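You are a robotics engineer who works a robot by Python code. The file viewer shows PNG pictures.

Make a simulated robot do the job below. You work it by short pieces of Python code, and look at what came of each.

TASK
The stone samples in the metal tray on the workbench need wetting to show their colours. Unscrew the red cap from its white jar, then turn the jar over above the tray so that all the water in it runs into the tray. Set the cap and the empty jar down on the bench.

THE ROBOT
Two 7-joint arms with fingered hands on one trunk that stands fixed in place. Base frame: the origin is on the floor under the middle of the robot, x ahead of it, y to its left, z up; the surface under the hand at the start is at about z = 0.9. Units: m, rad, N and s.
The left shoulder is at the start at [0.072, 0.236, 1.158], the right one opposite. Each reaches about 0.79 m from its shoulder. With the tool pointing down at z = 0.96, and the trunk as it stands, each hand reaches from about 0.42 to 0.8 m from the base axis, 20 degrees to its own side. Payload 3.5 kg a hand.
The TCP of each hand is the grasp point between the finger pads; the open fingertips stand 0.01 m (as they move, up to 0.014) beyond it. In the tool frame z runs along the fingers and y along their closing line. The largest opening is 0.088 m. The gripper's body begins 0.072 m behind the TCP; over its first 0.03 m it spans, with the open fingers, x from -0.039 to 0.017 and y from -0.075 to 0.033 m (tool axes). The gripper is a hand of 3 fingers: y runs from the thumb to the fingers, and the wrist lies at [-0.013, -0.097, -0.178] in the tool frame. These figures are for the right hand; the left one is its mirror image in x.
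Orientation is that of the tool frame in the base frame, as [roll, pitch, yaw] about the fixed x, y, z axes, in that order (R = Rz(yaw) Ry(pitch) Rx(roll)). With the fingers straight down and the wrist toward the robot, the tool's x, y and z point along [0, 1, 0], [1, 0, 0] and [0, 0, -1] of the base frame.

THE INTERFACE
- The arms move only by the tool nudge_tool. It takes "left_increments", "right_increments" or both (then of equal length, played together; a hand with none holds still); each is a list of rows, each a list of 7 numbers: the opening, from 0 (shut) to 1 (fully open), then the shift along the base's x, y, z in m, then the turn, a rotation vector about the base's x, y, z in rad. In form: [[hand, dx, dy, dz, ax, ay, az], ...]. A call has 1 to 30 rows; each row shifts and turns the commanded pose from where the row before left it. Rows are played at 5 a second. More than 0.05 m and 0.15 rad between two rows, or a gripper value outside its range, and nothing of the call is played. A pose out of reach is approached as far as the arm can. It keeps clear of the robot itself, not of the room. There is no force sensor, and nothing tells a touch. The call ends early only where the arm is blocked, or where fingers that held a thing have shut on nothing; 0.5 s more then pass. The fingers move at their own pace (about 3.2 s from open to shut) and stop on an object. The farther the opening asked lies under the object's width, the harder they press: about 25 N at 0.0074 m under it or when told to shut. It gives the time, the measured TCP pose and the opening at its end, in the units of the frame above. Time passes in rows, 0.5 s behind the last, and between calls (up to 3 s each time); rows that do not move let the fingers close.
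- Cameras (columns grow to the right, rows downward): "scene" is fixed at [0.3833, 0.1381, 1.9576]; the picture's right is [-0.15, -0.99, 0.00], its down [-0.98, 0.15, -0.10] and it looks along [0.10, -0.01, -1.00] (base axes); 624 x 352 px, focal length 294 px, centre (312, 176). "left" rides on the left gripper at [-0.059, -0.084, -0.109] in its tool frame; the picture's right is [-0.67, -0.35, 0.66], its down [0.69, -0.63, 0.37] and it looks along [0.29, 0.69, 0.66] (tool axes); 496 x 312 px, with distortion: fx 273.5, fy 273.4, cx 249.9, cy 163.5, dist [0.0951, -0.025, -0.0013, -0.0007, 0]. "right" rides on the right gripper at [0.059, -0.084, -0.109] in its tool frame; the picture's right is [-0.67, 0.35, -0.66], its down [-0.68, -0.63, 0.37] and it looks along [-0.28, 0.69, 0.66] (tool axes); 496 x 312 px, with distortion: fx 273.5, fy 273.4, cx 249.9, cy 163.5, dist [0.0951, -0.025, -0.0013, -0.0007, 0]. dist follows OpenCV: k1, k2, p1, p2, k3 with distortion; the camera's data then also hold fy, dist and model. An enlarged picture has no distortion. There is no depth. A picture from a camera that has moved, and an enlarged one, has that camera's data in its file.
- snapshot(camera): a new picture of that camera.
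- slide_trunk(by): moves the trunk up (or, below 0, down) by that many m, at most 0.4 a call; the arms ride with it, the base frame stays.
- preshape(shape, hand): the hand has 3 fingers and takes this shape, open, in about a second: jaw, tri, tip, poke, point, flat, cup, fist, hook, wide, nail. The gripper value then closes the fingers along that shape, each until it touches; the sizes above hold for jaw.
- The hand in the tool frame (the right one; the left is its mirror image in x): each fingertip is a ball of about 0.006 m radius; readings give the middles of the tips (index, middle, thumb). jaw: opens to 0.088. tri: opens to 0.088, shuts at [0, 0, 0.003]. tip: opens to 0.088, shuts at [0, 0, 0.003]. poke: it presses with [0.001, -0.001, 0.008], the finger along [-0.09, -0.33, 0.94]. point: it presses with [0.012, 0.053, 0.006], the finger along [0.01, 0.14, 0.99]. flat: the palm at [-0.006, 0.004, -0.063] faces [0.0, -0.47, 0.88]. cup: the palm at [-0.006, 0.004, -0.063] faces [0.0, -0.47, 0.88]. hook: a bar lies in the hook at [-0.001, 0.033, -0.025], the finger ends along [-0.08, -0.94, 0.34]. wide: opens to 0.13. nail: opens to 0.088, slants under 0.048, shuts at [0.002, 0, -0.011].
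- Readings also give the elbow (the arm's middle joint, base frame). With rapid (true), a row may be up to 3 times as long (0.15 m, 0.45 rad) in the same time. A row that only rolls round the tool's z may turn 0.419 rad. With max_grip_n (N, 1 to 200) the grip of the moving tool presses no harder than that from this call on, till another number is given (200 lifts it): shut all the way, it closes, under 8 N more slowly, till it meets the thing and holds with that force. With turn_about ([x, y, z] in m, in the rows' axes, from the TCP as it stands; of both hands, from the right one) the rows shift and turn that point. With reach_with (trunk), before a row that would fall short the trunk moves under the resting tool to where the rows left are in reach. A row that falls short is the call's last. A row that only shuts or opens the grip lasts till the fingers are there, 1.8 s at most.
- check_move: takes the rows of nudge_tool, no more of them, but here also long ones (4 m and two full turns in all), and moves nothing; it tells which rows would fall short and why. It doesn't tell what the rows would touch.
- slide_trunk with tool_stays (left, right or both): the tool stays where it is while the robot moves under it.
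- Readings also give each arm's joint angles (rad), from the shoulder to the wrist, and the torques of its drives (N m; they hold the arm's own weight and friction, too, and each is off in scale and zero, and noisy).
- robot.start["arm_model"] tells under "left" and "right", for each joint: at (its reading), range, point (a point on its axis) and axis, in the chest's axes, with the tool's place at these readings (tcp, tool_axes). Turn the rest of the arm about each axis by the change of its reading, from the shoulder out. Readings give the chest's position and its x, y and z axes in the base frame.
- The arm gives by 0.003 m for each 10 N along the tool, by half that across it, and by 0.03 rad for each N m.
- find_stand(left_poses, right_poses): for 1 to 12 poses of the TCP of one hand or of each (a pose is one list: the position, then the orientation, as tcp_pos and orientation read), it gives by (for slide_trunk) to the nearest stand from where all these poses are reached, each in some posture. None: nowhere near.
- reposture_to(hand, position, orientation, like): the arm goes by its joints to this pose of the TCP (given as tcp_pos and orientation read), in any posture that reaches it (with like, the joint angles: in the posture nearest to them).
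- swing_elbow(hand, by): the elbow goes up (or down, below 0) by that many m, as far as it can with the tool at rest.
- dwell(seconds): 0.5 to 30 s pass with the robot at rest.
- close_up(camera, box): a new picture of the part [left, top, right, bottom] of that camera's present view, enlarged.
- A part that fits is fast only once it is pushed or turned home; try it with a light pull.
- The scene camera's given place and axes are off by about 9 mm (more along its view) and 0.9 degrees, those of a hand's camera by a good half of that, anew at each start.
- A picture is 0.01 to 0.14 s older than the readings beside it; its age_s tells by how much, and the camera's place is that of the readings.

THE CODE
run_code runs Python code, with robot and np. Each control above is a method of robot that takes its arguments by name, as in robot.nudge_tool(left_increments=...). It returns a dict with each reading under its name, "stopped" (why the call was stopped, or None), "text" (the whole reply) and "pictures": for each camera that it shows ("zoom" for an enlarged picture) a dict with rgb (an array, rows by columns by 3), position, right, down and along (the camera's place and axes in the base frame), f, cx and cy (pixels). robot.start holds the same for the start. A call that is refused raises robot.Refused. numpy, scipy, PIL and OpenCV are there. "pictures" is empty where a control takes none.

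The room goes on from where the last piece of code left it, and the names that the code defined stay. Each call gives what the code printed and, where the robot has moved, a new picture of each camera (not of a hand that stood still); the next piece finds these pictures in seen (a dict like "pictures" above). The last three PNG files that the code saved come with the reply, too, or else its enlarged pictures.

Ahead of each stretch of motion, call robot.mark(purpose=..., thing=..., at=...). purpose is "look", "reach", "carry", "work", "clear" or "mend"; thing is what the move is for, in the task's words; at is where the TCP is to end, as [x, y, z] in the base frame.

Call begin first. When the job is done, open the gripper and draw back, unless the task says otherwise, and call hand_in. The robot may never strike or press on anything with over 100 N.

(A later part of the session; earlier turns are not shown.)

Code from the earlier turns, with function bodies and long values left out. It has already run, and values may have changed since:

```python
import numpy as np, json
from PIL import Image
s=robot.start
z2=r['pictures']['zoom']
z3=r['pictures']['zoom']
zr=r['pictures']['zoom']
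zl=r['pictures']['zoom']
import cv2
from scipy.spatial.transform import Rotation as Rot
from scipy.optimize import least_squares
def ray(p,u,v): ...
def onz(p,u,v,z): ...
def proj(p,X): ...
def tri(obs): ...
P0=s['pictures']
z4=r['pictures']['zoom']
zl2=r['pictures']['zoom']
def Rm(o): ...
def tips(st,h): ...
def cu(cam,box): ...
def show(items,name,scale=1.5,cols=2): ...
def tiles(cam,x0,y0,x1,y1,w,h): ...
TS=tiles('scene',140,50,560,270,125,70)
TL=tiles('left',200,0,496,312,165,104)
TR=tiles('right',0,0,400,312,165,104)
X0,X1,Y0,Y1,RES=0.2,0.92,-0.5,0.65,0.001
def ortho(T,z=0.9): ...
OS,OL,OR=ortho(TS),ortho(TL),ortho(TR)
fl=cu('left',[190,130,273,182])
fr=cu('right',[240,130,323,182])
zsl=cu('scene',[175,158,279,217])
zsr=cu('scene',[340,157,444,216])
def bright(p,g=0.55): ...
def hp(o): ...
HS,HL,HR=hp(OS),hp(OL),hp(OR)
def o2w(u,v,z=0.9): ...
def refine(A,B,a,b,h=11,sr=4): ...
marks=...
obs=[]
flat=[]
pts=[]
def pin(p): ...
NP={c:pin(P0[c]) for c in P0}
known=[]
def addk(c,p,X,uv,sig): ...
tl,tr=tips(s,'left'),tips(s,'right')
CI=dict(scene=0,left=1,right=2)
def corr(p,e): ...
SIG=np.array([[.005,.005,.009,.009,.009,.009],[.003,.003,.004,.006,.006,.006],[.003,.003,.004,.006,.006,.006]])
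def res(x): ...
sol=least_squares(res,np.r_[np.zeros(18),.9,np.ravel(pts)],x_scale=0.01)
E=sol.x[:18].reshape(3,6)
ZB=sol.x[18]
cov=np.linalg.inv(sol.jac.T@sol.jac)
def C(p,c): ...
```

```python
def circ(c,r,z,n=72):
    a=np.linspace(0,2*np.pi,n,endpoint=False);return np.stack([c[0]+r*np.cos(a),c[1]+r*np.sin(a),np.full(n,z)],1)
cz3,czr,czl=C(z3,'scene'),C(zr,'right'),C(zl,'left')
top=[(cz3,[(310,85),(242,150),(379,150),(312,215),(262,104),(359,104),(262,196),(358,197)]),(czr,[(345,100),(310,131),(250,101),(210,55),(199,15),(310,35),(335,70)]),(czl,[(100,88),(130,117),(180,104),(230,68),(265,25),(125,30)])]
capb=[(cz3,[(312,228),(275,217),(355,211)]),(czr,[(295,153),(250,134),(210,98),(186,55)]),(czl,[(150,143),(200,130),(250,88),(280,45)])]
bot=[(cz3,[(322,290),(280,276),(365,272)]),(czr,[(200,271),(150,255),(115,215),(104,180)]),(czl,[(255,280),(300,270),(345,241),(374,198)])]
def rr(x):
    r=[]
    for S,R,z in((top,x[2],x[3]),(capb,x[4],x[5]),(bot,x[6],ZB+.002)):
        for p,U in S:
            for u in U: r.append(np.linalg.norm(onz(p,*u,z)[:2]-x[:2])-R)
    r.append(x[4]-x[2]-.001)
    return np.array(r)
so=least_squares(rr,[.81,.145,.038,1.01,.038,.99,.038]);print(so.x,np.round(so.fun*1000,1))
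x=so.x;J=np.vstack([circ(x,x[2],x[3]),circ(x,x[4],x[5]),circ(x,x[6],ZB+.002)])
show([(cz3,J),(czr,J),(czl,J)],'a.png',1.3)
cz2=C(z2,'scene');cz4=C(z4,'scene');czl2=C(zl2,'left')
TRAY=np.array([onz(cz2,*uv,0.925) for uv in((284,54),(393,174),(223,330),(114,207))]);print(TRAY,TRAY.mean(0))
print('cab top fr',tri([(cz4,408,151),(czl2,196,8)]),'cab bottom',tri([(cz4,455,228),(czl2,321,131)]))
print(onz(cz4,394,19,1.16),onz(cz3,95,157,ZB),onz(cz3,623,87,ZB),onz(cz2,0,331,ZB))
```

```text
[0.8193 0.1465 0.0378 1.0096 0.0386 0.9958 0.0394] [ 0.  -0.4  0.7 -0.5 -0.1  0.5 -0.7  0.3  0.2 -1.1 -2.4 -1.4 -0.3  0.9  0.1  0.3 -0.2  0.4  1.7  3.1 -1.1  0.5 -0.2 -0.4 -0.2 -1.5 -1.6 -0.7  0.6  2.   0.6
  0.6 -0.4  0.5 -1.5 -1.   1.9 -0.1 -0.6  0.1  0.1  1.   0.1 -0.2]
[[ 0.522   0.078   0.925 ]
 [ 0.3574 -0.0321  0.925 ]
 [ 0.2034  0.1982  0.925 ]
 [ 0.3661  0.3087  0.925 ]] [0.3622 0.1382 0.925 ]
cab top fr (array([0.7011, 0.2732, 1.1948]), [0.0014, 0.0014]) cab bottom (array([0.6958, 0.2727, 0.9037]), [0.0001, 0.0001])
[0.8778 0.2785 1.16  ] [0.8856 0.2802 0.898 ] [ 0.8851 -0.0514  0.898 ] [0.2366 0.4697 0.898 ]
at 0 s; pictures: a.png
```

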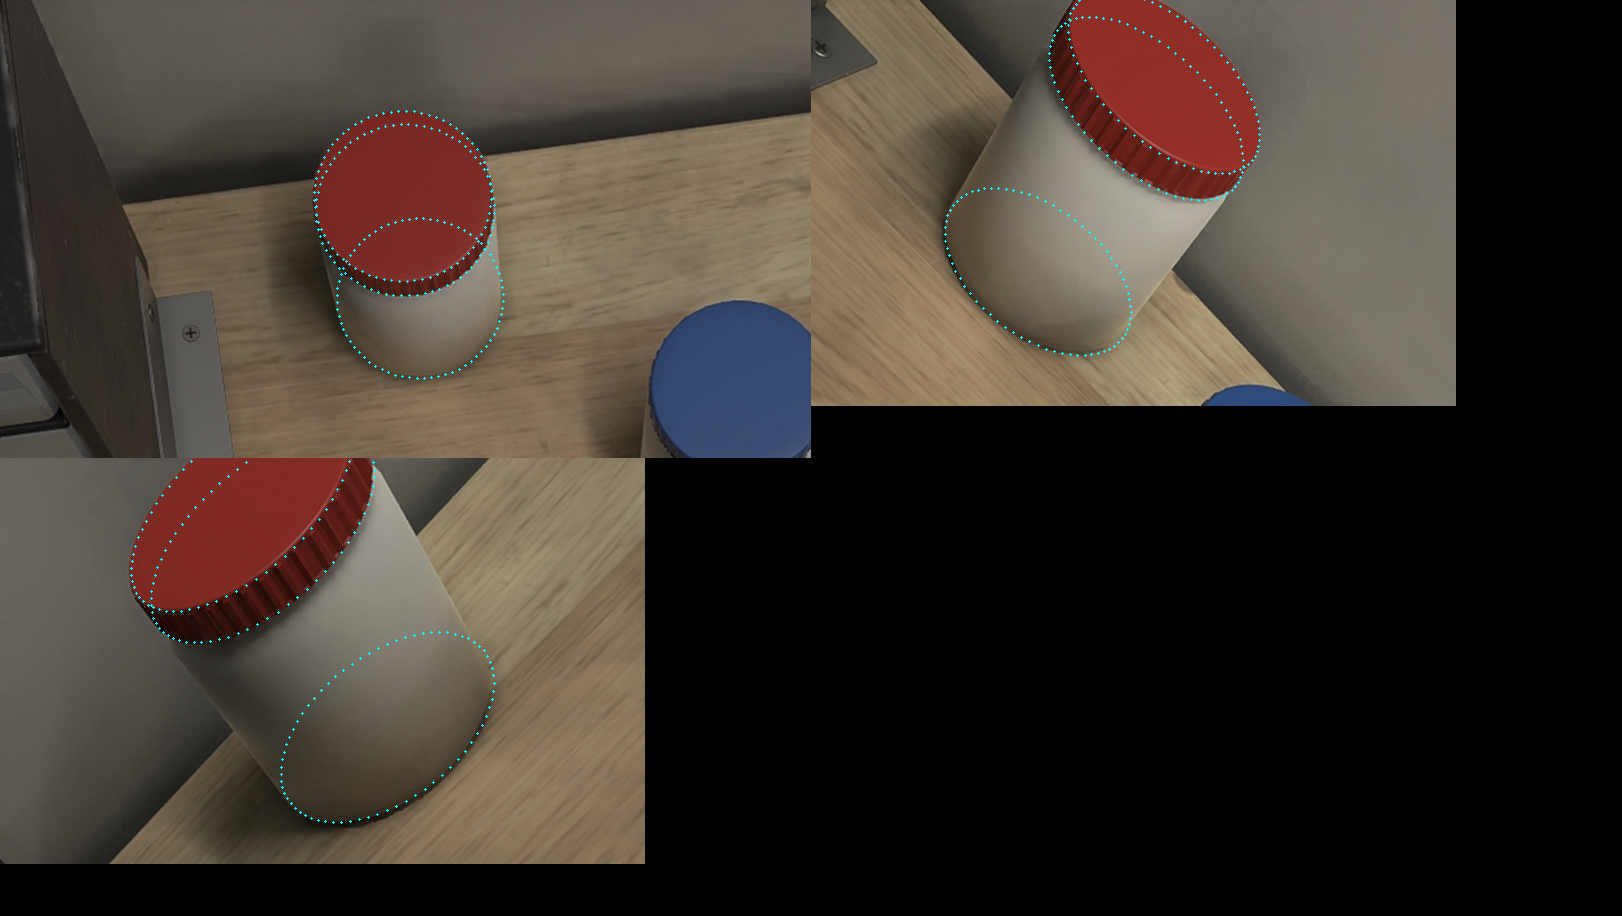

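```python
JAR=np.array([0.819,0.1465])
AM=s['arm_model']
def chest(st): return np.array(st['chest position']),np.array(st['chest axes']).T
def fk(h,q,ch):
    m=AM[h];R=np.eye(3);t=np.zeros(3);P=[];A=[]
    for i in range(7):
        p=np.array(m['point'][i]);a=np.array(m['axis'][i]);a=a/np.linalg.norm(a)
        P.append(R@p+t);A.append(R@a)
        Ri=Rot.from_rotvec(a*(q[i]-m['at'][i])).as_matrix();t=R@(p-Ri@p)+t;R=R@Ri
    c,Rc=ch
    return c+Rc@(R@np.array(m['tcp'])+t),Rc@R@np.array(m['tool_axes']).T,c+np.array(P)@Rc.T,np.array(A)@Rc.T
for h in('left','right'):
    p,R,P,A=fk(h,s[h+'_joint angles'],chest(s));print(p,s[h+'_tcp_pos']);print(P,np.linalg.norm(P[3]-P[1]),np.linalg.norm(P[5]-P[3]))
def Rz(a): return Rot.from_euler('z',a,degrees=True).as_matrix()
def Ry(a): return Rot.from_euler('y',a,degrees=True).as_matrix()
def Rx(a): return Rot.from_euler('x',a,degrees=True).as_matrix()
RL0=np.array([[0,0,-1],[0,1,0],[1,0,0.]]).T
def RL(yaw,pitch): return Rz(yaw)@Ry(pitch)@RL0
RD0=np.array([[0,1,0],[1,0,0],[0,0,-1.]]).T
def RD(yaw): return Rz(yaw)@RD0
def eul(R): return Rot.from_matrix(R).as_euler('xyz')
def pose(st,h): return np.array(st[h+'_tcp_pos']),Rm(st[h+'_orientation'])
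def rows_from(p,R,W):
    out=[]
    for g,p2,R2 in W:
        out.append([float(g),*map(float,np.array(p2)-p),*map(float,Rot.from_matrix(R2@R.T).as_rotvec())]);p,R=np.array(p2),R2
    return out
st=s
for yaw in(-20,-30,-40):
  for pit in(15,25):
    R=RL(yaw,pit);g=np.r_[JAR,0.952]+R[:,2]*0.01
    r=robot.check_move(left_increments=rows_from(*pose(st,'left'),[(1,g-R[:,2]*.1,R),(1,g,R)]))
    print(yaw,pit,r['text'])
    print(robot.find_stand(left_poses=[[*map(float,g),*map(float,eul(R))]])['text'])
print(r.keys())
```

```text
[0.453  0.3259 1.1946] [0.4552, 0.3269, 1.1932]
[[0.051  0.1728 1.1463]
 [0.0724 0.2356 1.1585]
 [0.0947 0.3209 1.1777]
 [0.169  0.5108 1.2385]
 [0.2393 0.4702 1.2895]
 [0.356  0.3387 1.3724]
 [0.3891 0.3387 1.3285]] 0.30244749977565805 0.2872790146691263
[ 0.3988 -0.05    1.2566] [0.4019, -0.0485, 1.2536]
[[ 0.051  -0.1732  1.1462]
 [ 0.0684 -0.2302  1.1777]
 [ 0.1211 -0.2716  1.2382]
 [ 0.2533 -0.3425  1.3891]
 [ 0.2818 -0.2556  1.4181]
 [ 0.3018 -0.063   1.4343]
 [ 0.335  -0.0629  1.3904]] 0.3024765520952337 0.28728665518030505
-20 15 left hand would fall short: row 2 (row 2: joint 7 at its end (1 is at the shoulder); short by 0.01 m and 0.0 rad; the last pose is in reach with the trunk moved by -0.1 m; with reach_with the robot looks for a place from which the rows are in reach)
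left fingertips at the last pose, as now bent (base frame): [[0.847, 0.187, 0.954], [0.845, 0.189, 0.94], [0.812, 0.095, 0.95]]
by: -0.2
-20 25 left hand would fall short: row 2 (row 2: the arm is stretched; short by 0.008 m and 0.0 rad; the last pose is in reach with the trunk moved by -0.1 m; with reach_with the robot looks for a place from which the rows are in reach)
left fingertips at the last pose, as now bent (base frame): [[0.848, 0.187, 0.952], [0.843, 0.19, 0.939], [0.811, 0.095, 0.948]]
by: -0.2
-30 15 every row is in reach
left fingertips at the last pose, as now bent (base frame): [[0.854, 0.182, 0.954], [0.852, 0.184, 0.94], [0.803, 0.097, 0.95]]
by: -0.2
-30 25 every row is in reach
left fingertips at the last pose, as now bent (base frame): [[0.854, 0.182, 0.952], [0.85, 0.185, 0.939], [0.802, 0.097, 0.948]]
by: -0.2
-40 15 every row is in reach
left fingertips at the last pose, as now bent (base frame): [[0.86, 0.175, 0.954], [0.858, 0.177, 0.94], [0.795, 0.1, 0.95]]
by: -0.2
-40 25 every row is in reach
left fingertips at the last pose, as now bent (base frame): [[0.86, 0.175, 0.952], [0.857, 0.179, 0.939], [0.794, 0.101, 0.948]]
by: -0.2
dict_keys(['stopped', 'text', 'every row is in reach', 'left fingertips at the last pose, as now bent (base frame)', 'pictures'])
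at 0 s; pictures: scene
```

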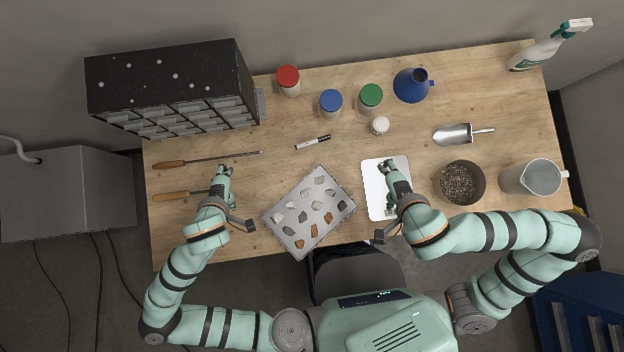

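```python
def ik(h,p,R,q0,ch,w=0.02):
    lo,hi=np.array(AM[h]['range']).T;q0=np.clip(q0,lo+1e-3,hi-1e-3)
    def f(q):
        a,B,_,_=fk(h,q,ch);mid=(q-(lo+hi)/2)/((hi-lo)/2)
        return np.r_[(a-p)*5,Rot.from_matrix(B@R.T).as_rotvec(),w*(q-q0)*np.array([2,2,2,1.5,1,1,1]),w*.6*mid**8]
    o=least_squares(f,q0,bounds=(lo,hi),max_nfev=40);return o.x,np.linalg.norm(o.fun[:6])
def chk(h,W,st=None):
    r=robot.check_move(**{h+'_increments':rows_from(*pose(st or s,h),W)});return r['text'].split('\n')[0]
for W in([0.45,0.05,1.06],[0.42,0.08,1.05],[0.54,-0.02,1.003],[0.53,0.21,1.003]):
    W=np.array(W)
    for sg in(-1,1):
        print(W,sg,chk('right',[(1,W,RD(0))]+[(1,W,RD(sg*15*i)) for i in range(1,20)])[:260])
```

```text
[0.45 0.05 1.06] -1 right hand would fall short: row 6, 7, 8, 9, 10, 11, 12, 13, 14, 15, 16, 17 (row 6: the arm would meet the robot's body; short by 0.0 m and 0.244 rad; another posture of the arm reaches the last pose; with reach_with the robot looks for a place from which the 
[0.45 0.05 1.06] 1 right hand would fall short: row 12, 13, 14, 15, 16, 17, 18, 19, 20 (row 12: joint 5 at its end (1 is at the shoulder); short by 0.002 m and 0.244 rad; another posture of the arm reaches the last pose; with reach_with the robot looks for a place from which the
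[0.42 0.08 1.05] -1 right hand would fall short: row 5, 6, 7, 8, 9, 10, 11, 12, 13, 14, 15, 16 (row 5: the arm would meet the robot's body; short by 0.0 m and 0.209 rad; another posture of the arm reaches the last pose; with reach_with the robot looks for a place from which the r
[0.42 0.08 1.05] 1 right hand would fall short: row 12, 13, 14, 15, 16, 17, 18, 19, 20 (row 12: joint 5 at its end (1 is at the shoulder); short by 0.001 m and 0.105 rad; another posture of the arm reaches the last pose; with reach_with the robot looks for a place from which the
[ 0.54  -0.02   1.003] -1 right hand would fall short: row 7, 8, 9, 10, 11, 12, 13, 14, 15, 16, 17, 18 (row 7: joint 7 at its end (1 is at the shoulder); short by 0.0 m and 0.14 rad; another posture of the arm reaches the last pose; with reach_with the robot looks for a place from whic
[ 0.54  -0.02   1.003] 1 right hand would fall short: row 12, 13, 14, 15, 16, 17, 18, 19, 20 (row 12: joint 4, 5, 6 at its end (1 is at the shoulder); short by 0.001 m and 0.14 rad; another posture of the arm reaches the last pose; with reach_with the robot looks for a place from whic
[0.53  0.21  1.003] -1 right hand would fall short: row 1, 2, 3, 4, 5, 6, 7, 8, 9, 10, 11, 12, 13, 14, 15, 16, 17, 18, 19 (row 1: the arm would meet the robot's body; short by 0.012 m and 0.0 rad; another posture of the arm reaches the last pose; with reach_with the robot looks for 
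[0.53  0.21  1.003] 1 right hand would fall short: row 8, 9, 10, 11, 12, 13, 14, 15, 16, 17, 18, 19, 20 (row 8: the arm is stretched; short by 0.0 m and 0.192 rad; no clear posture reaches the last pose from here; with reach_with the robot looks for a place from which the rows are
at 0 s; pictures: scene
```

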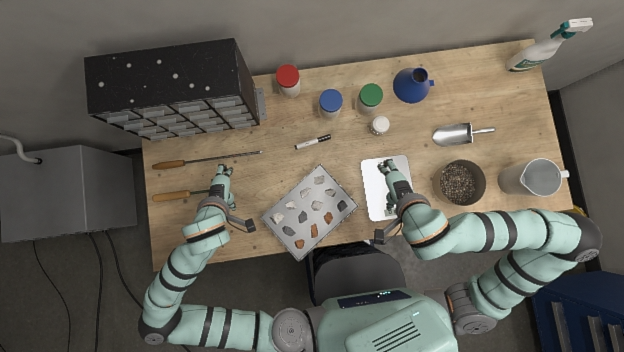

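```python
PIT=20;GH=0.040;DEEP=0.008
def Lp(xy,zb,yaw): # left TCP for jar axis xy, jar bottom zb
    return np.r_[np.array(xy)+DEEP*Rz(yaw)[:2,0],zb+GH],RL(yaw,PIT)
def chk2(WL,WR,st):
    r=robot.check_move(left_increments=rows_from(*pose(st,'left'),WL),right_increments=rows_from(*pose(st,'right'),WR))
    return ' | '.join(l[:200] for l in r['text'].split('\n') if 'fingertips' not in l)
pr,Rr=pose(s,'right')
pre=[(1,*Lp([0.72,0.163],0.92,-30)),(1,*Lp(JAR,ZB,-32)),(1,*Lp([0.68,0.15],0.95,-40))]
for xy,ly in(([0.52,0.01],-65),([0.47,0.03],-70),([0.45,-0.02],-75),([0.42,0.06],-70)):
    hold=(1,*Lp(xy,0.955,ly));W=np.r_[xy,1.06]
    for sg in(-1,1):
        WR=[(1,pr,Rr)]*4+[(1,W,RD(sg*10*i)) for i in range(0,21)]
        print(xy,sg,chk2(pre+[hold]*22,WR,s))
# pour
def pourpose(xy,zc,yaw,th,ax_yaw):
    p,R=Lp([0,0],-GH,yaw);Q=Rot.from_rotvec(Rz(ax_yaw)[:,0]*np.radians(th)).as_matrix()
    return np.r_[xy,zc]+Q@p,Q@R
for yaw,ay in((-70,-40),(-80,-50),(-70,-55),(-90,-60)):
    WL=pre+[(1,*Lp([0.47,0.03],0.955,-70))]+[(1,*pourpose([0.39,0.17],1.0+0.07*(t/180)**2,yaw,t,ay)) for t in range(0,181,15)]
    print(yaw,ay,chk('left',WL)[:250])
    q=np.array(s['left_joint angles'])
    p0,R0=pose(s,'left')
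    for k,(g,p,R) in enumerate(WL):
        rv=Rot.from_matrix(R@R0.T).as_rotvec();n=1+int(np.linalg.norm(rv)/.2+np.linalg.norm(p-p0)/.05)
        for i in range(1,n+1): q,e=ik('left',p0+(p-p0)*i/n,Rot.from_rotvec(rv*i/n).as_matrix()@R0,q,chest(s))
        p0,R0=p,R;P=fk('left',q,chest(s))[2]
        if (k<4 and ay==-40) or k in(4,10,13,16): print(k,np.round(q,2),round(e,3),'elb',np.round(P[3],3),'wr',np.round(P[5],3))
```

```text
[0.52, 0.01] -1 right hand would fall short: row 13, 14, 15, 16, 17, 18, 19, 20, 21, 22, 23, 24, 25 (row 13: the arm would meet the robot's body; short by 0.0 m and 0.087 rad; another posture of the arm reaches the l
[0.52, 0.01] 1 right hand would fall short: row 20, 21, 22, 23, 24, 25 (row 20: joint 5 at its end (1 is at the shoulder); short by 0.001 m and 0.087 rad; no clear posture reaches the last pose from here; it does wi
[0.47, 0.03] -1 right hand would fall short: row 13, 14, 15, 16, 17, 18, 19, 20, 21, 22, 23, 24, 25 (row 13: the arm would meet the robot's body; short by 0.0 m and 0.209 rad; another posture of the arm reaches the l
[0.47, 0.03] 1 right hand would fall short: row 21, 22, 23, 24, 25 (row 21: joint 5 at its end (1 is at the shoulder); short by 0.001 m and 0.192 rad; another posture of the arm reaches the last pose; with reach_wit
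[0.45, -0.02] -1 right hand would fall short: row 14, 15, 16, 17, 18, 19, 20, 21, 22, 23, 24, 25 (row 14: joint 5, 7 at its end (1 is at the shoulder); short by 0.002 m and 0.209 rad; another posture of the arm reache
[0.45, -0.02] 1 right hand would fall short: row 20, 21, 22, 23, 24, 25 (row 20: joint 5 at its end (1 is at the shoulder); short by 0.002 m and 0.087 rad; another posture of the arm reaches the last pose; with reach
[0.42, 0.06] -1 right hand would fall short: row 12, 13, 14, 15, 16, 17, 18, 19, 20, 21, 22, 23, 24, 25 (row 12: the arm would meet the robot's body; short by 0.0 m and 0.192 rad; another posture of the arm reaches t
[0.42, 0.06] 1 right hand would fall short: row 21, 22, 23, 24, 25 (row 21: joint 5 at its end (1 is at the shoulder); short by 0.001 m and 0.087 rad; another posture of the arm reaches the last pose; with reach_wit
-70 -40 left hand would fall short: row 5, 6, 7, 8, 9, 10, 11, 12, 13, 14, 15, 16, 17 (row 5: joint 4 at its end (1 is at the shoulder); short by 0.058 m and 0.0 rad; another posture of the arm reaches the last pose; with reach_with the robot looks for a pla
0 [ 0.98  0.57 -0.74  1.38  0.11 -1.15  2.91] 0.001 elb [0.306 0.34  0.995] wr [0.53  0.161 1.009]
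1 [ 1.32  0.23 -0.67  0.37 -0.28 -0.49  2.85] 0.006 elb [0.356 0.214 1.055] wr [0.628 0.151 0.987]
2 [ 0.83  0.57 -0.53  1.63  0.23 -1.1   2.56] 0.0 elb [0.276 0.355 0.966] wr [0.492 0.181 1.039]
3 [ 0.55  0.61 -0.62  2.29  0.43 -1.17  2.34] 0.0 elb [0.204 0.381 0.921] wr [0.323 0.15  1.044]
4 [-0.04  0.84 -0.06  2.51  0.87 -0.8   1.81] 0.058 elb [0.041 0.464 0.943] wr [0.254 0.299 1.041]
10 [-0.2   0.17 -0.03  2.51  1.04 -0.56 -0.6 ] 0.096 elb [-0.025  0.291  0.858] wr [0.226 0.262 0.994]
13 [-0.19  0.2  -0.    2.51  1.48 -0.58 -1.7 ] 0.03 elb [-0.022  0.3    0.859] wr [0.228 0.269 0.997]
16 [-0.09  0.32  0.09  2.5   1.75 -0.77 -2.4 ] 0.001 elb [0.01  0.339 0.863] wr [0.246 0.294 1.021]
-80 -50 left hand would fall short: row 7, 8, 9, 10, 11, 12, 13 (row 7: joint 4 at its end (1 is at the shoulder); short by 0.001 m and 0.244 rad; another posture of the arm reaches the last pose; with reach_with the robot looks for a place from which the ro
4 [ 0.02  1.25 -0.19  2.47  0.75 -0.45  1.98] 0.001 elb [0.07  0.524 1.042] wr [0.266 0.314 1.049]
10 [-0.14  0.67 -0.09  2.51  0.76 -0.3  -0.09] 0.029 elb [0.003 0.426 0.913] wr [0.235 0.287 1.01 ]
13 [-0.11  0.9  -0.19  2.47  0.46  0.08 -0.65] 0.0 elb [0.023 0.473 0.955] wr [0.243 0.294 1.003]
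16 [-0.02  1.1  -0.19  2.41  0.02  0.31 -0.91] 0.0 elb [0.055 0.507 1.003] wr [0.269 0.317 1.021]
-70 -55 left hand would fall short: row 5, 6, 7, 8, 9 (row 5: joint 4 at its end (1 is at the shoulder); short by 0.058 m and 0.0 rad; another posture of the arm reaches the last pose; with reach_with the robot looks for a place from which the rows are in re
4 [-0.04  0.84 -0.06  2.51  0.87 -0.8   1.81] 0.058 elb [0.041 0.464 0.943] wr [0.254 0.299 1.041]
10 [-0.16  0.73 -0.19  2.38  0.23  0.2   0.23] 0.0 elb [0.001 0.436 0.922] wr [0.245 0.292 0.966]
13 [-0.05  0.85 -0.18  2.25 -0.26  0.63 -0.1 ] 0.0 elb [0.038 0.463 0.942] wr [0.286 0.321 0.969]
16 [ 0.09  0.97 -0.09  2.19 -0.65  0.89 -0.4 ] 0.0 elb [0.079 0.486 0.972] wr [0.327 0.349 1.021]
-90 -60 every row is in reach
4 [ 0.21  1.5  -0.43  2.38  1.   -0.09  1.66] 0.002 elb [0.101 0.537 1.114] wr [0.293 0.333 1.049]
10 [-0.09  1.04 -0.17  2.46 -0.23 -0.03  1.  ] 0.0 elb [0.036 0.497 0.988] wr [0.253 0.31  1.015]
13 [-0.09  0.87 -0.1   2.38 -0.62  0.35  0.41] 0.0 elb [0.028 0.469 0.95 ] wr [0.266 0.318 1.003]
16 [ 0.    0.84 -0.01  2.3  -0.86  0.7  -0.2 ] 0.0 elb [0.052 0.464 0.943] wr [0.297 0.336 1.021]
at 0 s; pictures: scene
```

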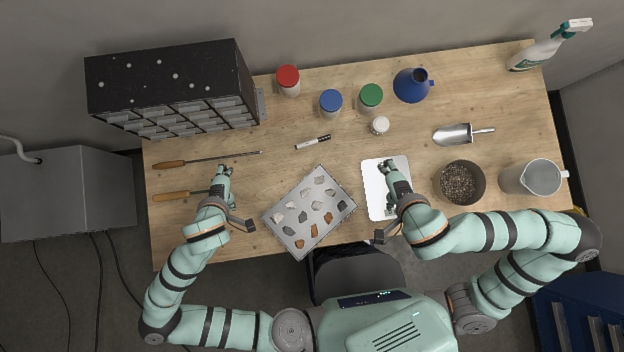

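```python
from scipy.spatial.transform import Slerp
from math import comb
CMD={h:list(pose(s,h))+[1.0] for h in('left','right')}
def bez(Pn):
    Pn=np.array(Pn,float);n=len(Pn)-1
    return lambda t: sum(comb(n,i)*t**i*(1-t)**(n-i)*Pn[i] for i in range(n+1))
def sl(R0,R1):
    rv=Rot.from_matrix(R1@R0.T).as_rotvec();return lambda t: Rot.from_rotvec(rv*t).as_matrix()@R0
def path(h,Pn,R1=None,g=None,start=None):
    p0,R0,g0=start or CMD[h];b=bez([p0]+list(Pn));r=sl(R0,R0 if R1 is None else R1);g=g0 if g is None else g
    return lambda t:(g,b(t),r(t))
def timing(fs,v=0.04,w=0.13,ramp=2.5,n=None):
    T=np.linspace(0,1,301);d=np.zeros(300)
    for f in fs:
        W=[f(t) for t in T];rw=np.array(rows_from(W[0][1],W[0][2],W[1:]))
        d=np.maximum(d,np.maximum(np.linalg.norm(rw[:,1:4],axis=1)/v,np.linalg.norm(rw[:,4:],axis=1)/w))
    S=np.r_[0,np.cumsum(d+1e-9)];n=n or int(np.ceil(S[-1]+ramp))
    k=np.arange(n)+.5;vel=np.minimum(1,np.minimum(k,n-k)/ramp) if ramp>0 else np.ones(n)
    return np.interp(np.cumsum(vel)/vel.sum()*S[-1],S,T)
def rep(r,hs=('left','right')):
    print('t',r['clock'],'stopped',r['stopped'],'chest',r['chest position'])
    for h in hs:
        p,R=pose(r,h)
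        print(h,p,'err',np.round(p-CMD[h][0],4),np.round(Rot.from_matrix(R@CMD[h][1].T).as_rotvec(),3),'w',r[h+'_width'],'elbow',r[h+'_elbow'],'\n  q',r[h+'_joint angles'],'tau',r[h+'_joint torques'],'\n  tips',r[h+'_fingertips'])
def play(left=None,right=None,check=False,**kw):
    global st
    a={h+'_increments':rows_from(CMD[h][0],CMD[h][1],W) for h,W in(('left',left),('right',right)) if W}
    c=robot.check_move(**a)
    if check or 'fall short' in c['text']:
        print('CHECK',[len(v) for v in a.values()],c['text']);return None
    r=robot.nudge_tool(**a,**kw);st=r
    for h,W in(('left',left),('right',right)):
        if W: CMD[h]=[np.array(W[-1][1]),W[-1][2],W[-1][0]]
    rep(r,[k[:-11] for k in a]);return r
def mark(pu,th,at): robot.mark(purpose=pu,thing=th,at=[float(v) for v in at])
goal=np.array([0.725,0.157,0.965])
f=path('left',[[0.57,0.17,1.05],goal],RL(-30,PIT),0.92)
W=[f(t) for t in timing([f])]
box=np.array([[x,y,z] for x in(-.02,.024) for y in(-.078,.08) for z in(-.06,0)])
for g,p,R in W:
    B=p+box@R.T;d=np.hypot(np.maximum(0.69-B[:,0],0),np.maximum(0.272-B[:,1],0)).min();print(np.round(p,3),round(d,3),round(B[:,2].min(),3))
mark('reach','white jar with the red cap',Lp(JAR,ZB,-32)[0])
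r=robot.preshape(shape='wide',hand='left');print(r['left_fingertips'],r['left_width'])
play(left=W)
```

```text
[0.459 0.322 1.189] 0.151 1.188
[0.47  0.308 1.175] 0.139 1.171
[0.489 0.285 1.153] 0.12 1.143
[0.508 0.264 1.132] 0.101 1.118
[0.528 0.245 1.112] 0.084 1.093
[0.548 0.228 1.093] 0.07 1.07
[0.569 0.213 1.074] 0.058 1.048
[0.591 0.199 1.056] 0.043 1.028
[0.613 0.188 1.038] 0.031 1.01
[0.635 0.178 1.022] 0.028 0.993
[0.658 0.17  1.006] 0.024 0.977
[0.682 0.164 0.99 ] 0.012 0.963
[0.705 0.159 0.976] 0.011 0.951
[0.72  0.157 0.968] 0.013 0.945
[0.725 0.157 0.965] 0.013 0.942
[[-0.0059, 0.0699, -0.0112], [0.0092, 0.0691, -0.009], [0.0013, -0.0699, -0.0114]] 0.1271
t 4.4 stopped None chest [0.0122, -0.0004, 1.1507]
left [0.7247 0.1568 0.967 ] err [-0.0003 -0.0002  0.002 ] [-0.    -0.003 -0.002] w 0.1198 elbow [0.2926, 0.3207, 0.9673] 
  q [0.888, 0.449, -0.527, 1.403, 0.04, -1.124, 2.693] tau [5.37, -4.78, 1.05, 1.8, -0.42, 0.15, 0.0] 
  tips [[-0.0048, 0.0653, -0.0081], [0.0093, 0.0663, -0.0075], [-0.0004, -0.0663, -0.0084]]
at 4 s; pictures: scene, left
```

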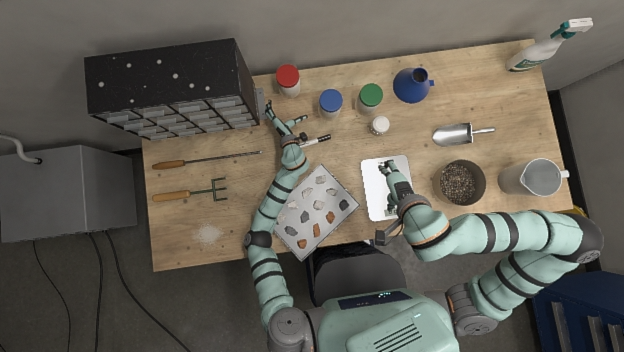

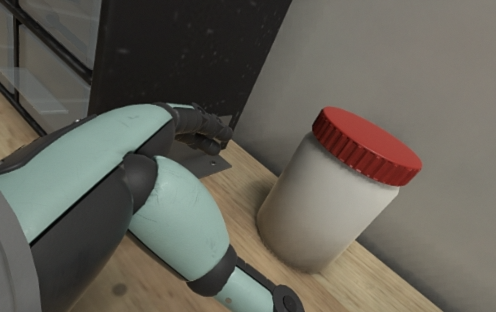

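```python
a1=cu('left',[190,90,496,282]);a2=cu('scene',[225,55,365,134]);a3=cu('scene',[220,145,440,269])
J=np.vstack([circ(JAR,.038,1.0096),circ(JAR,.0386,.9958),circ(JAR,.040,ZB+.002)])
show([(C(a1,'left'),J)],'a.png',2)
show([(C(a2,'scene'),np.vstack([J,tips(st,'left')]))],'b.png',2)
show([(C(a3,'scene'),TRAY)],'c.png',2)
```

```text
at 4 s; pictures: a.png, b.png, c.png
```

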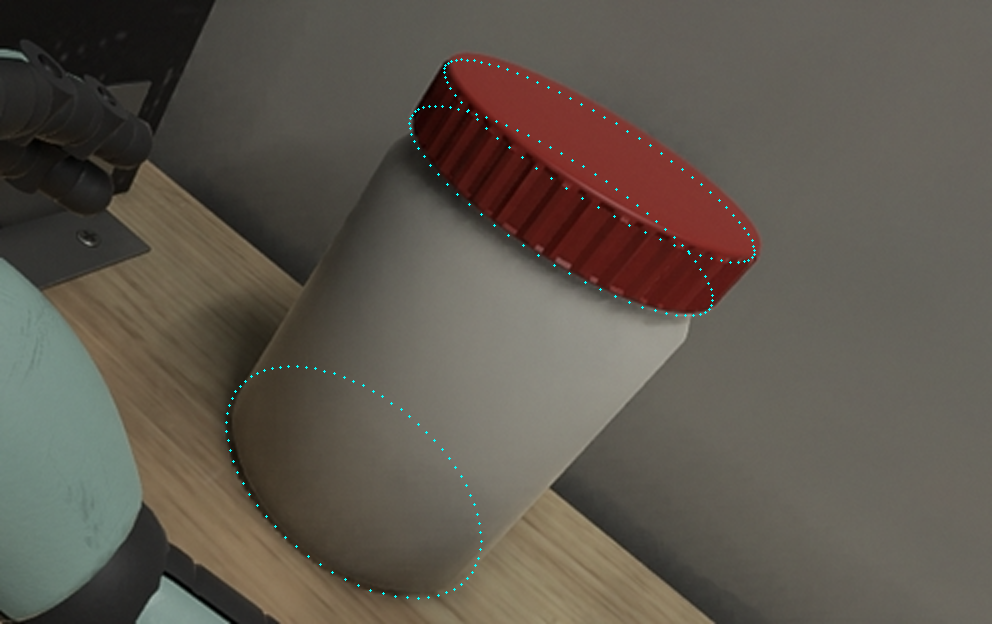

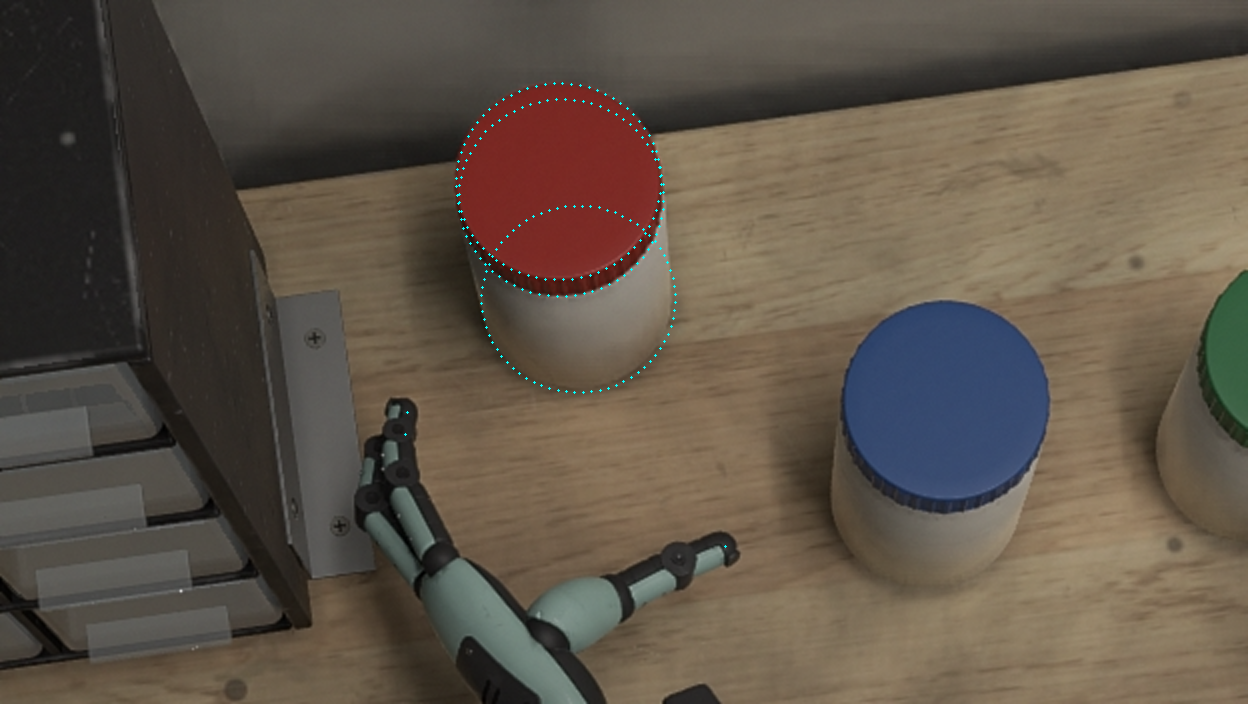

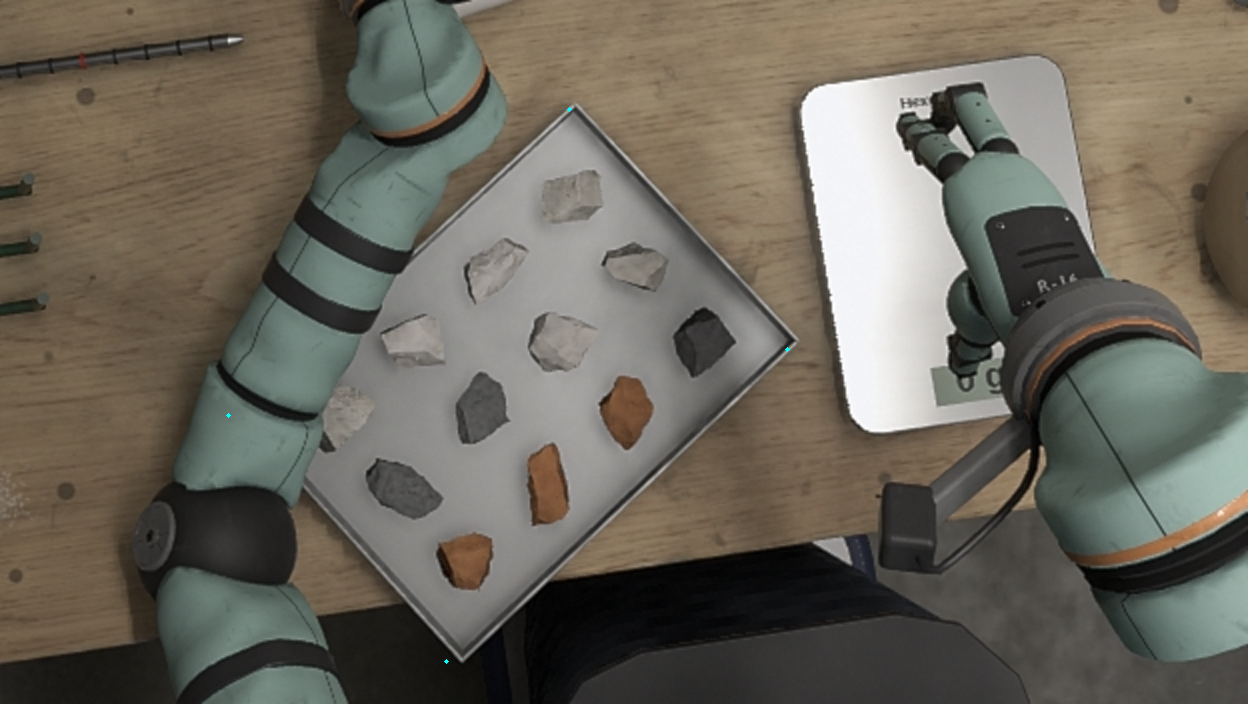

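```python
def ik_e(h,p,R,q0,ch,ez):
    lo,hi=np.array(AM[h]['range']).T;lo=lo.copy();hi=hi.copy();hi[6]+=1;lo[6]-=1
    def f(q):
        a,B,P,_=fk(h,q,ch);return np.r_[(a-p)*5,Rot.from_matrix(B@R.T).as_rotvec(),(P[3,2]-ez)*2,.002*(q-q0)]
    o=least_squares(f,np.clip(q0,lo+1e-3,hi-1e-3),bounds=(lo,hi));return o.x,np.linalg.norm(o.fun[:7])
for name,(p,R) in dict(now=CMD['left'][:2],g32=Lp(JAR,ZB,-32),g38=Lp(JAR,ZB,-38)).items():
    q=np.array(st['left_joint angles'])
    for ez in(0.97,0.99,1.01,1.03,1.05,1.07):
        q,e=ik_e('left',p,R,q,chest(st),ez);P=fk('left',q,chest(st))[2];print(name,np.round(q,2),round(e,3),np.round(P[3],3),np.round(P[4],3),np.round(P[5],3))
```

```text
now [ 0.9   0.46 -0.55  1.38  0.05 -1.12  2.72] 0.0 [0.293 0.318 0.97 ] [0.379 0.276 0.97 ] [0.528 0.159 1.014]
now [ 0.96  0.54 -0.69  1.39  0.11 -1.15  2.86] 0.0 [0.302 0.334 0.99 ] [0.386 0.288 0.986] [0.528 0.159 1.014]
now [ 1.02  0.61 -0.82  1.39  0.16 -1.17  2.98] 0.0 [0.31  0.345 1.01 ] [0.392 0.297 1.001] [0.528 0.159 1.014]
now [ 1.08  0.66 -0.95  1.39  0.21 -1.18  3.09] 0.0 [0.317 0.353 1.03 ] [0.398 0.303 1.016] [0.528 0.159 1.014]
now [ 1.15  0.71 -1.08  1.39  0.25 -1.19  3.19] 0.0 [0.324 0.358 1.05 ] [0.403 0.307 1.032] [0.528 0.159 1.014]
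now [ 1.23  0.74 -1.21  1.4   0.29 -1.2   3.29] 0.0 [0.331 0.36  1.07 ] [0.408 0.308 1.047] [0.528 0.159 1.014]
g32 [ 1.16  0.05  0.2   0.61 -0.62 -0.44  2.23] 0.11 [0.331 0.196 1.011] [0.422 0.183 0.984] [0.614 0.154 0.986]
g32 [ 1.19  0.05  0.21  0.56 -0.66 -0.42  2.26] 0.081 [0.335 0.195 1.019] [0.425 0.182 0.989] [0.618 0.154 0.987]
g32 [ 1.22  0.06  0.22  0.5  -0.72 -0.4   2.31] 0.054 [0.339 0.194 1.027] [0.429 0.181 0.995] [0.621 0.153 0.987]
g32 [ 1.25  0.07  0.23  0.42 -0.81 -0.37  2.39] 0.03 [0.344 0.193 1.038] [0.432 0.18  1.002] [0.624 0.152 0.987]
g32 [ 1.3   0.07  0.26  0.33 -0.96 -0.34  2.51] 0.012 [0.35  0.192 1.052] [0.436 0.179 1.012] [0.627 0.151 0.987]
g32 [ 1.36  0.08  0.39  0.2  -1.28 -0.3   2.7 ] 0.005 [0.356 0.192 1.07 ] [0.439 0.176 1.024] [0.628 0.151 0.987]
g38 [ 1.15  0.07  0.22  0.61 -0.33 -0.36  1.88] 0.107 [0.332 0.205 1.01 ] [0.423 0.194 0.983] [0.616 0.172 0.986]
g38 [ 1.18  0.08  0.22  0.56 -0.36 -0.34  1.9 ] 0.077 [0.336 0.204 1.018] [0.426 0.194 0.988] [0.62  0.172 0.987]
g38 [ 1.21  0.09  0.23  0.51 -0.41 -0.31  1.93] 0.05 [0.34  0.204 1.026] [0.43  0.193 0.994] [0.623 0.171 0.987]
g38 [ 1.24  0.09  0.24  0.43 -0.48 -0.27  1.98] 0.026 [0.345 0.203 1.037] [0.433 0.193 1.001] [0.626 0.171 0.987]
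g38 [ 1.29  0.1   0.27  0.33 -0.63 -0.22  2.09] 0.008 [0.351 0.202 1.051] [0.437 0.192 1.011] [0.629 0.171 0.987]
g38 [ 1.35  0.13  0.22  0.2  -0.89 -0.17  2.4 ] 0.0 [0.357 0.202 1.07 ] [0.441 0.193 1.024] [0.631 0.171 0.987]
at 4 s; pictures: none, as the robot has not moved
```

```python
def ontool(p,u,v,stt,h,x=0.):
    o,d=ray(p,u,v);t,R=pose(stt,h);o=R.T@(o-t);d=R.T@d;return o+d*(x-o[0])/d[0]
ca2=C(a2,'scene')
for n,uv in dict(thumbtip=(724,548),thumbIP=(679,558),thumbMCP=(622,598),bulge=(578,613),bulge_in=(562,580),thumbbase=(540,636),palm=(490,575),iMCP=(441,558),iPIP=(401,473),iDIP=(398,430),mPIP=(370,498),mMCP=(425,578)).items():
    print(n,np.round(ontool(ca2,uv[0]/2,uv[1]/2,st,'left'),3))
mark('mend','lift the left forearm clear of the tray',CMD['left'][0])
st=robot.swing_elbow(hand='left',by=0.03);rep(st,['left'])
a3=cu('scene',[220,145,440,269]);show([(C(a3,'scene'),TRAY)],'c.png',2)
```

```text
thumbtip [ 0.    -0.066 -0.009]
thumbIP [ 0.    -0.053 -0.021]
thumbMCP [ 0.    -0.04  -0.048]
bulge [ 0.    -0.027 -0.061]
bulge_in [ 0.    -0.016 -0.05 ]
thumbbase [ 0.    -0.019 -0.077]
palm [ 0.     0.009 -0.06 ]
iMCP [ 0.     0.028 -0.061]
iPIP [ 0.     0.057 -0.032]
iDIP [ 0.     0.066 -0.014]
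mPIP [ 0.     0.063 -0.048]
mMCP [ 0.     0.03  -0.072]
t 5.4 stopped None chest [0.0153, -0.0005, 1.1511]
left [0.7242 0.156  0.9634] err [-0.0008 -0.001  -0.0016] [-0.001  0.001  0.001] w 0.1198 elbow [0.3038, 0.34, 0.9923] 
  q [0.967, 0.565, -0.721, 1.415, 0.126, -1.176, 2.889] tau [16.9, 4.21, 3.72, 2.42, -0.36, 0.05, -0.08] 
  tips [[-0.0048, 0.0653, -0.0081], [0.0093, 0.0663, -0.0075], [-0.0004, -0.0663, -0.0084]]
at 5 s; pictures: scene, c.png
```

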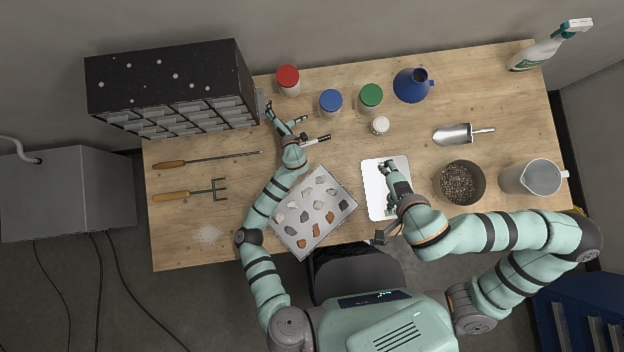

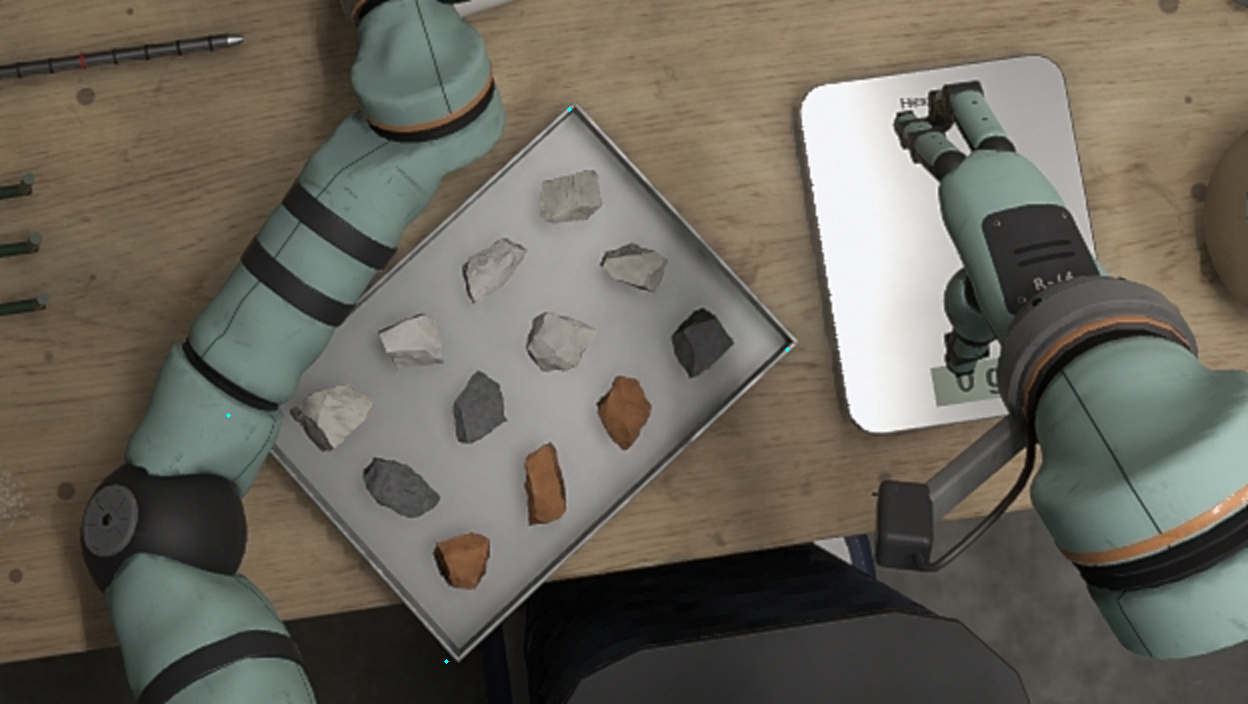

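```python
def dls_track(h,W,q,ch,p0,R0):
    q=np.array(q,float);out=[];lo,hi=np.array(AM[h]['range']).T
    for g,p,R in W:
        for it in range(40):
            a,B,P,A=fk(h,q,ch);e=np.r_[p-a,Rot.from_matrix(R@B.T).as_rotvec()]
            if np.linalg.norm(e)<3e-4: break
            Jm=np.vstack([np.cross(A,a-P).T,A.T]);act=np.ones(7)
            for _ in range(3):
                Ja=Jm*act;dq=Ja.T@np.linalg.solve(Ja@Ja.T+2e-4*np.eye(6),e)
                bad=((q>=hi-.02)&(dq>0))|((q<=lo+.02)&(dq<0))
                if not bad.any(): break
                act[bad]=0
            q=np.clip(q+dq*min(1,.1/np.abs(dq).max()),lo+.02,hi-.02)
        out.append((q.copy(),fk(h,q,ch)[2],np.linalg.norm(e)))
    return out
print('model of first move',dls_track('left',W,s['left_joint angles'],chest(s),None,None)[-1][0])
DEEP=0.002
gp,gR=Lp([0.819,0.146],ZB+0.001,-37)
f=path('left',[[0.79,0.156,0.955],gp],gR)
W=[f(t) for t in timing([f],v=0.022,ramp=2)]
for q,P,e in dls_track('left',W,st['left_joint angles'],chest(st),None,None): print(np.round(q,2),np.round(P[3],3),np.round(P[4],3),round(e,4))
mark('reach','white jar with the red cap',gp)
play(left=W)
a2=cu('scene',[236,50,340,109]);show([(C(a2,'scene'),np.vstack([J,tips(st,'left')]))],'b.png',2)
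```

```text
model of first move [ 0.9718  0.5641 -0.7269  1.3989  0.1218 -1.1642  2.8909]
[ 0.98  0.56 -0.73  1.38  0.12 -1.14  2.89] [0.307 0.337 0.996] [0.391 0.291 0.99 ] 0.0003
[ 1.02  0.55 -0.75  1.29  0.1  -1.06  2.87] [0.315 0.33  1.004] [0.401 0.288 0.995] 0.0
[ 1.07  0.53 -0.78  1.15  0.08 -0.95  2.86] [0.325 0.319 1.014] [0.413 0.282 1.001] 0.0002
[ 1.13  0.49 -0.81  1.    0.06 -0.82  2.84] [0.335 0.303 1.024] [0.425 0.274 1.007] 0.0
[ 1.2   0.44 -0.85  0.81  0.01 -0.67  2.83] [0.345 0.282 1.036] [0.436 0.261 1.013] 0.0
[ 1.26  0.38 -0.88  0.62 -0.04 -0.52  2.83] [0.353 0.258 1.047] [0.444 0.246 1.019] 0.0001
[ 1.29  0.35 -0.89  0.53 -0.07 -0.46  2.84] [0.356 0.247 1.052] [0.447 0.239 1.022] 0.0001
t 7.3 stopped None chest [0.0156, 0.0007, 1.1502]
left [0.8228 0.144  0.9362] err [ 0.0022 -0.0008 -0.0028] [0.003 0.    0.   ] w 0.1198 elbow [0.3492, 0.2454, 1.0379] 
  q [1.236, 0.304, -0.63, 0.559, -0.152, -0.466, 2.646] tau [19.93, 4.13, 1.99, 2.82, -0.1, 0.06, -0.11] 
  tips [[-0.0048, 0.0653, -0.0081], [0.0093, 0.0663, -0.0075], [-0.0004, -0.0663, -0.0084]]
at 7 s; pictures: scene, left, b.png
```

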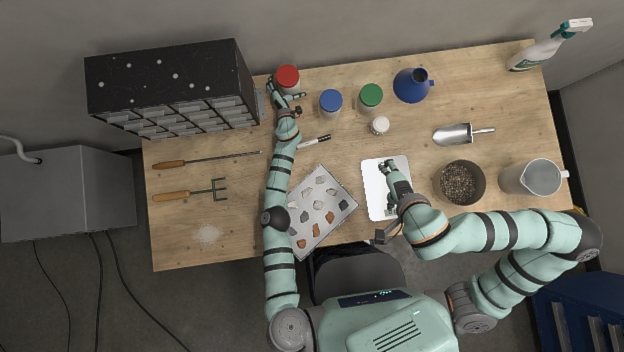

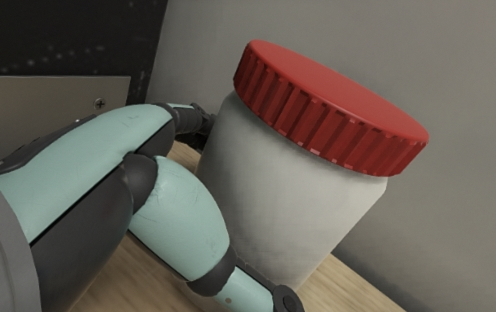

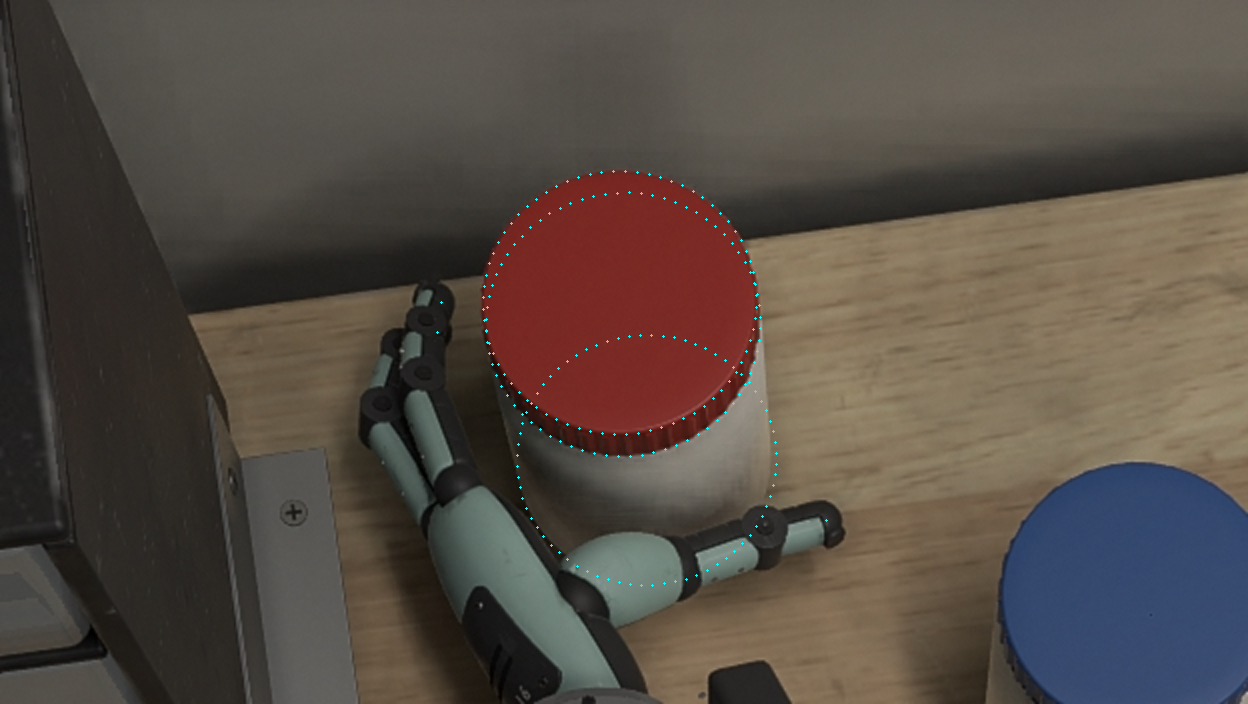

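```python
def hold(h,g,n=1): return [(g,CMD[h][0],CMD[h][1])]*n
mark('reach','white jar with the red cap',gp)
play(left=hold('left',0.0,2))
a2=cu('scene',[236,50,340,109]);show([(C(a2,'scene'),np.vstack([J,tips(st,'left')]))],'b.png',2)
a1=robot.snapshot(camera='left')['pictures']['left'];show([(C(a1,'left'),J)],'a.png',2)
```

```text
t 9.8 stopped None chest [0.0157, 0.0006, 1.1502]
left [0.8229 0.1441 0.9361] err [ 0.0023 -0.0007 -0.0029] [ 0.004 -0.002  0.003] w 0.0711 elbow [0.3492, 0.2454, 1.0379] 
  q [1.236, 0.304, -0.63, 0.559, -0.152, -0.468, 2.646] tau [19.03, 4.57, 1.93, 2.97, -0.16, 0.1, -0.03] 
  tips [[-0.0052, 0.0394, 0.003], [0.0095, 0.0409, 0.003], [-0.0005, -0.0436, 0.0028]]
at 10 s; pictures: scene, left, b.png, a.png
```

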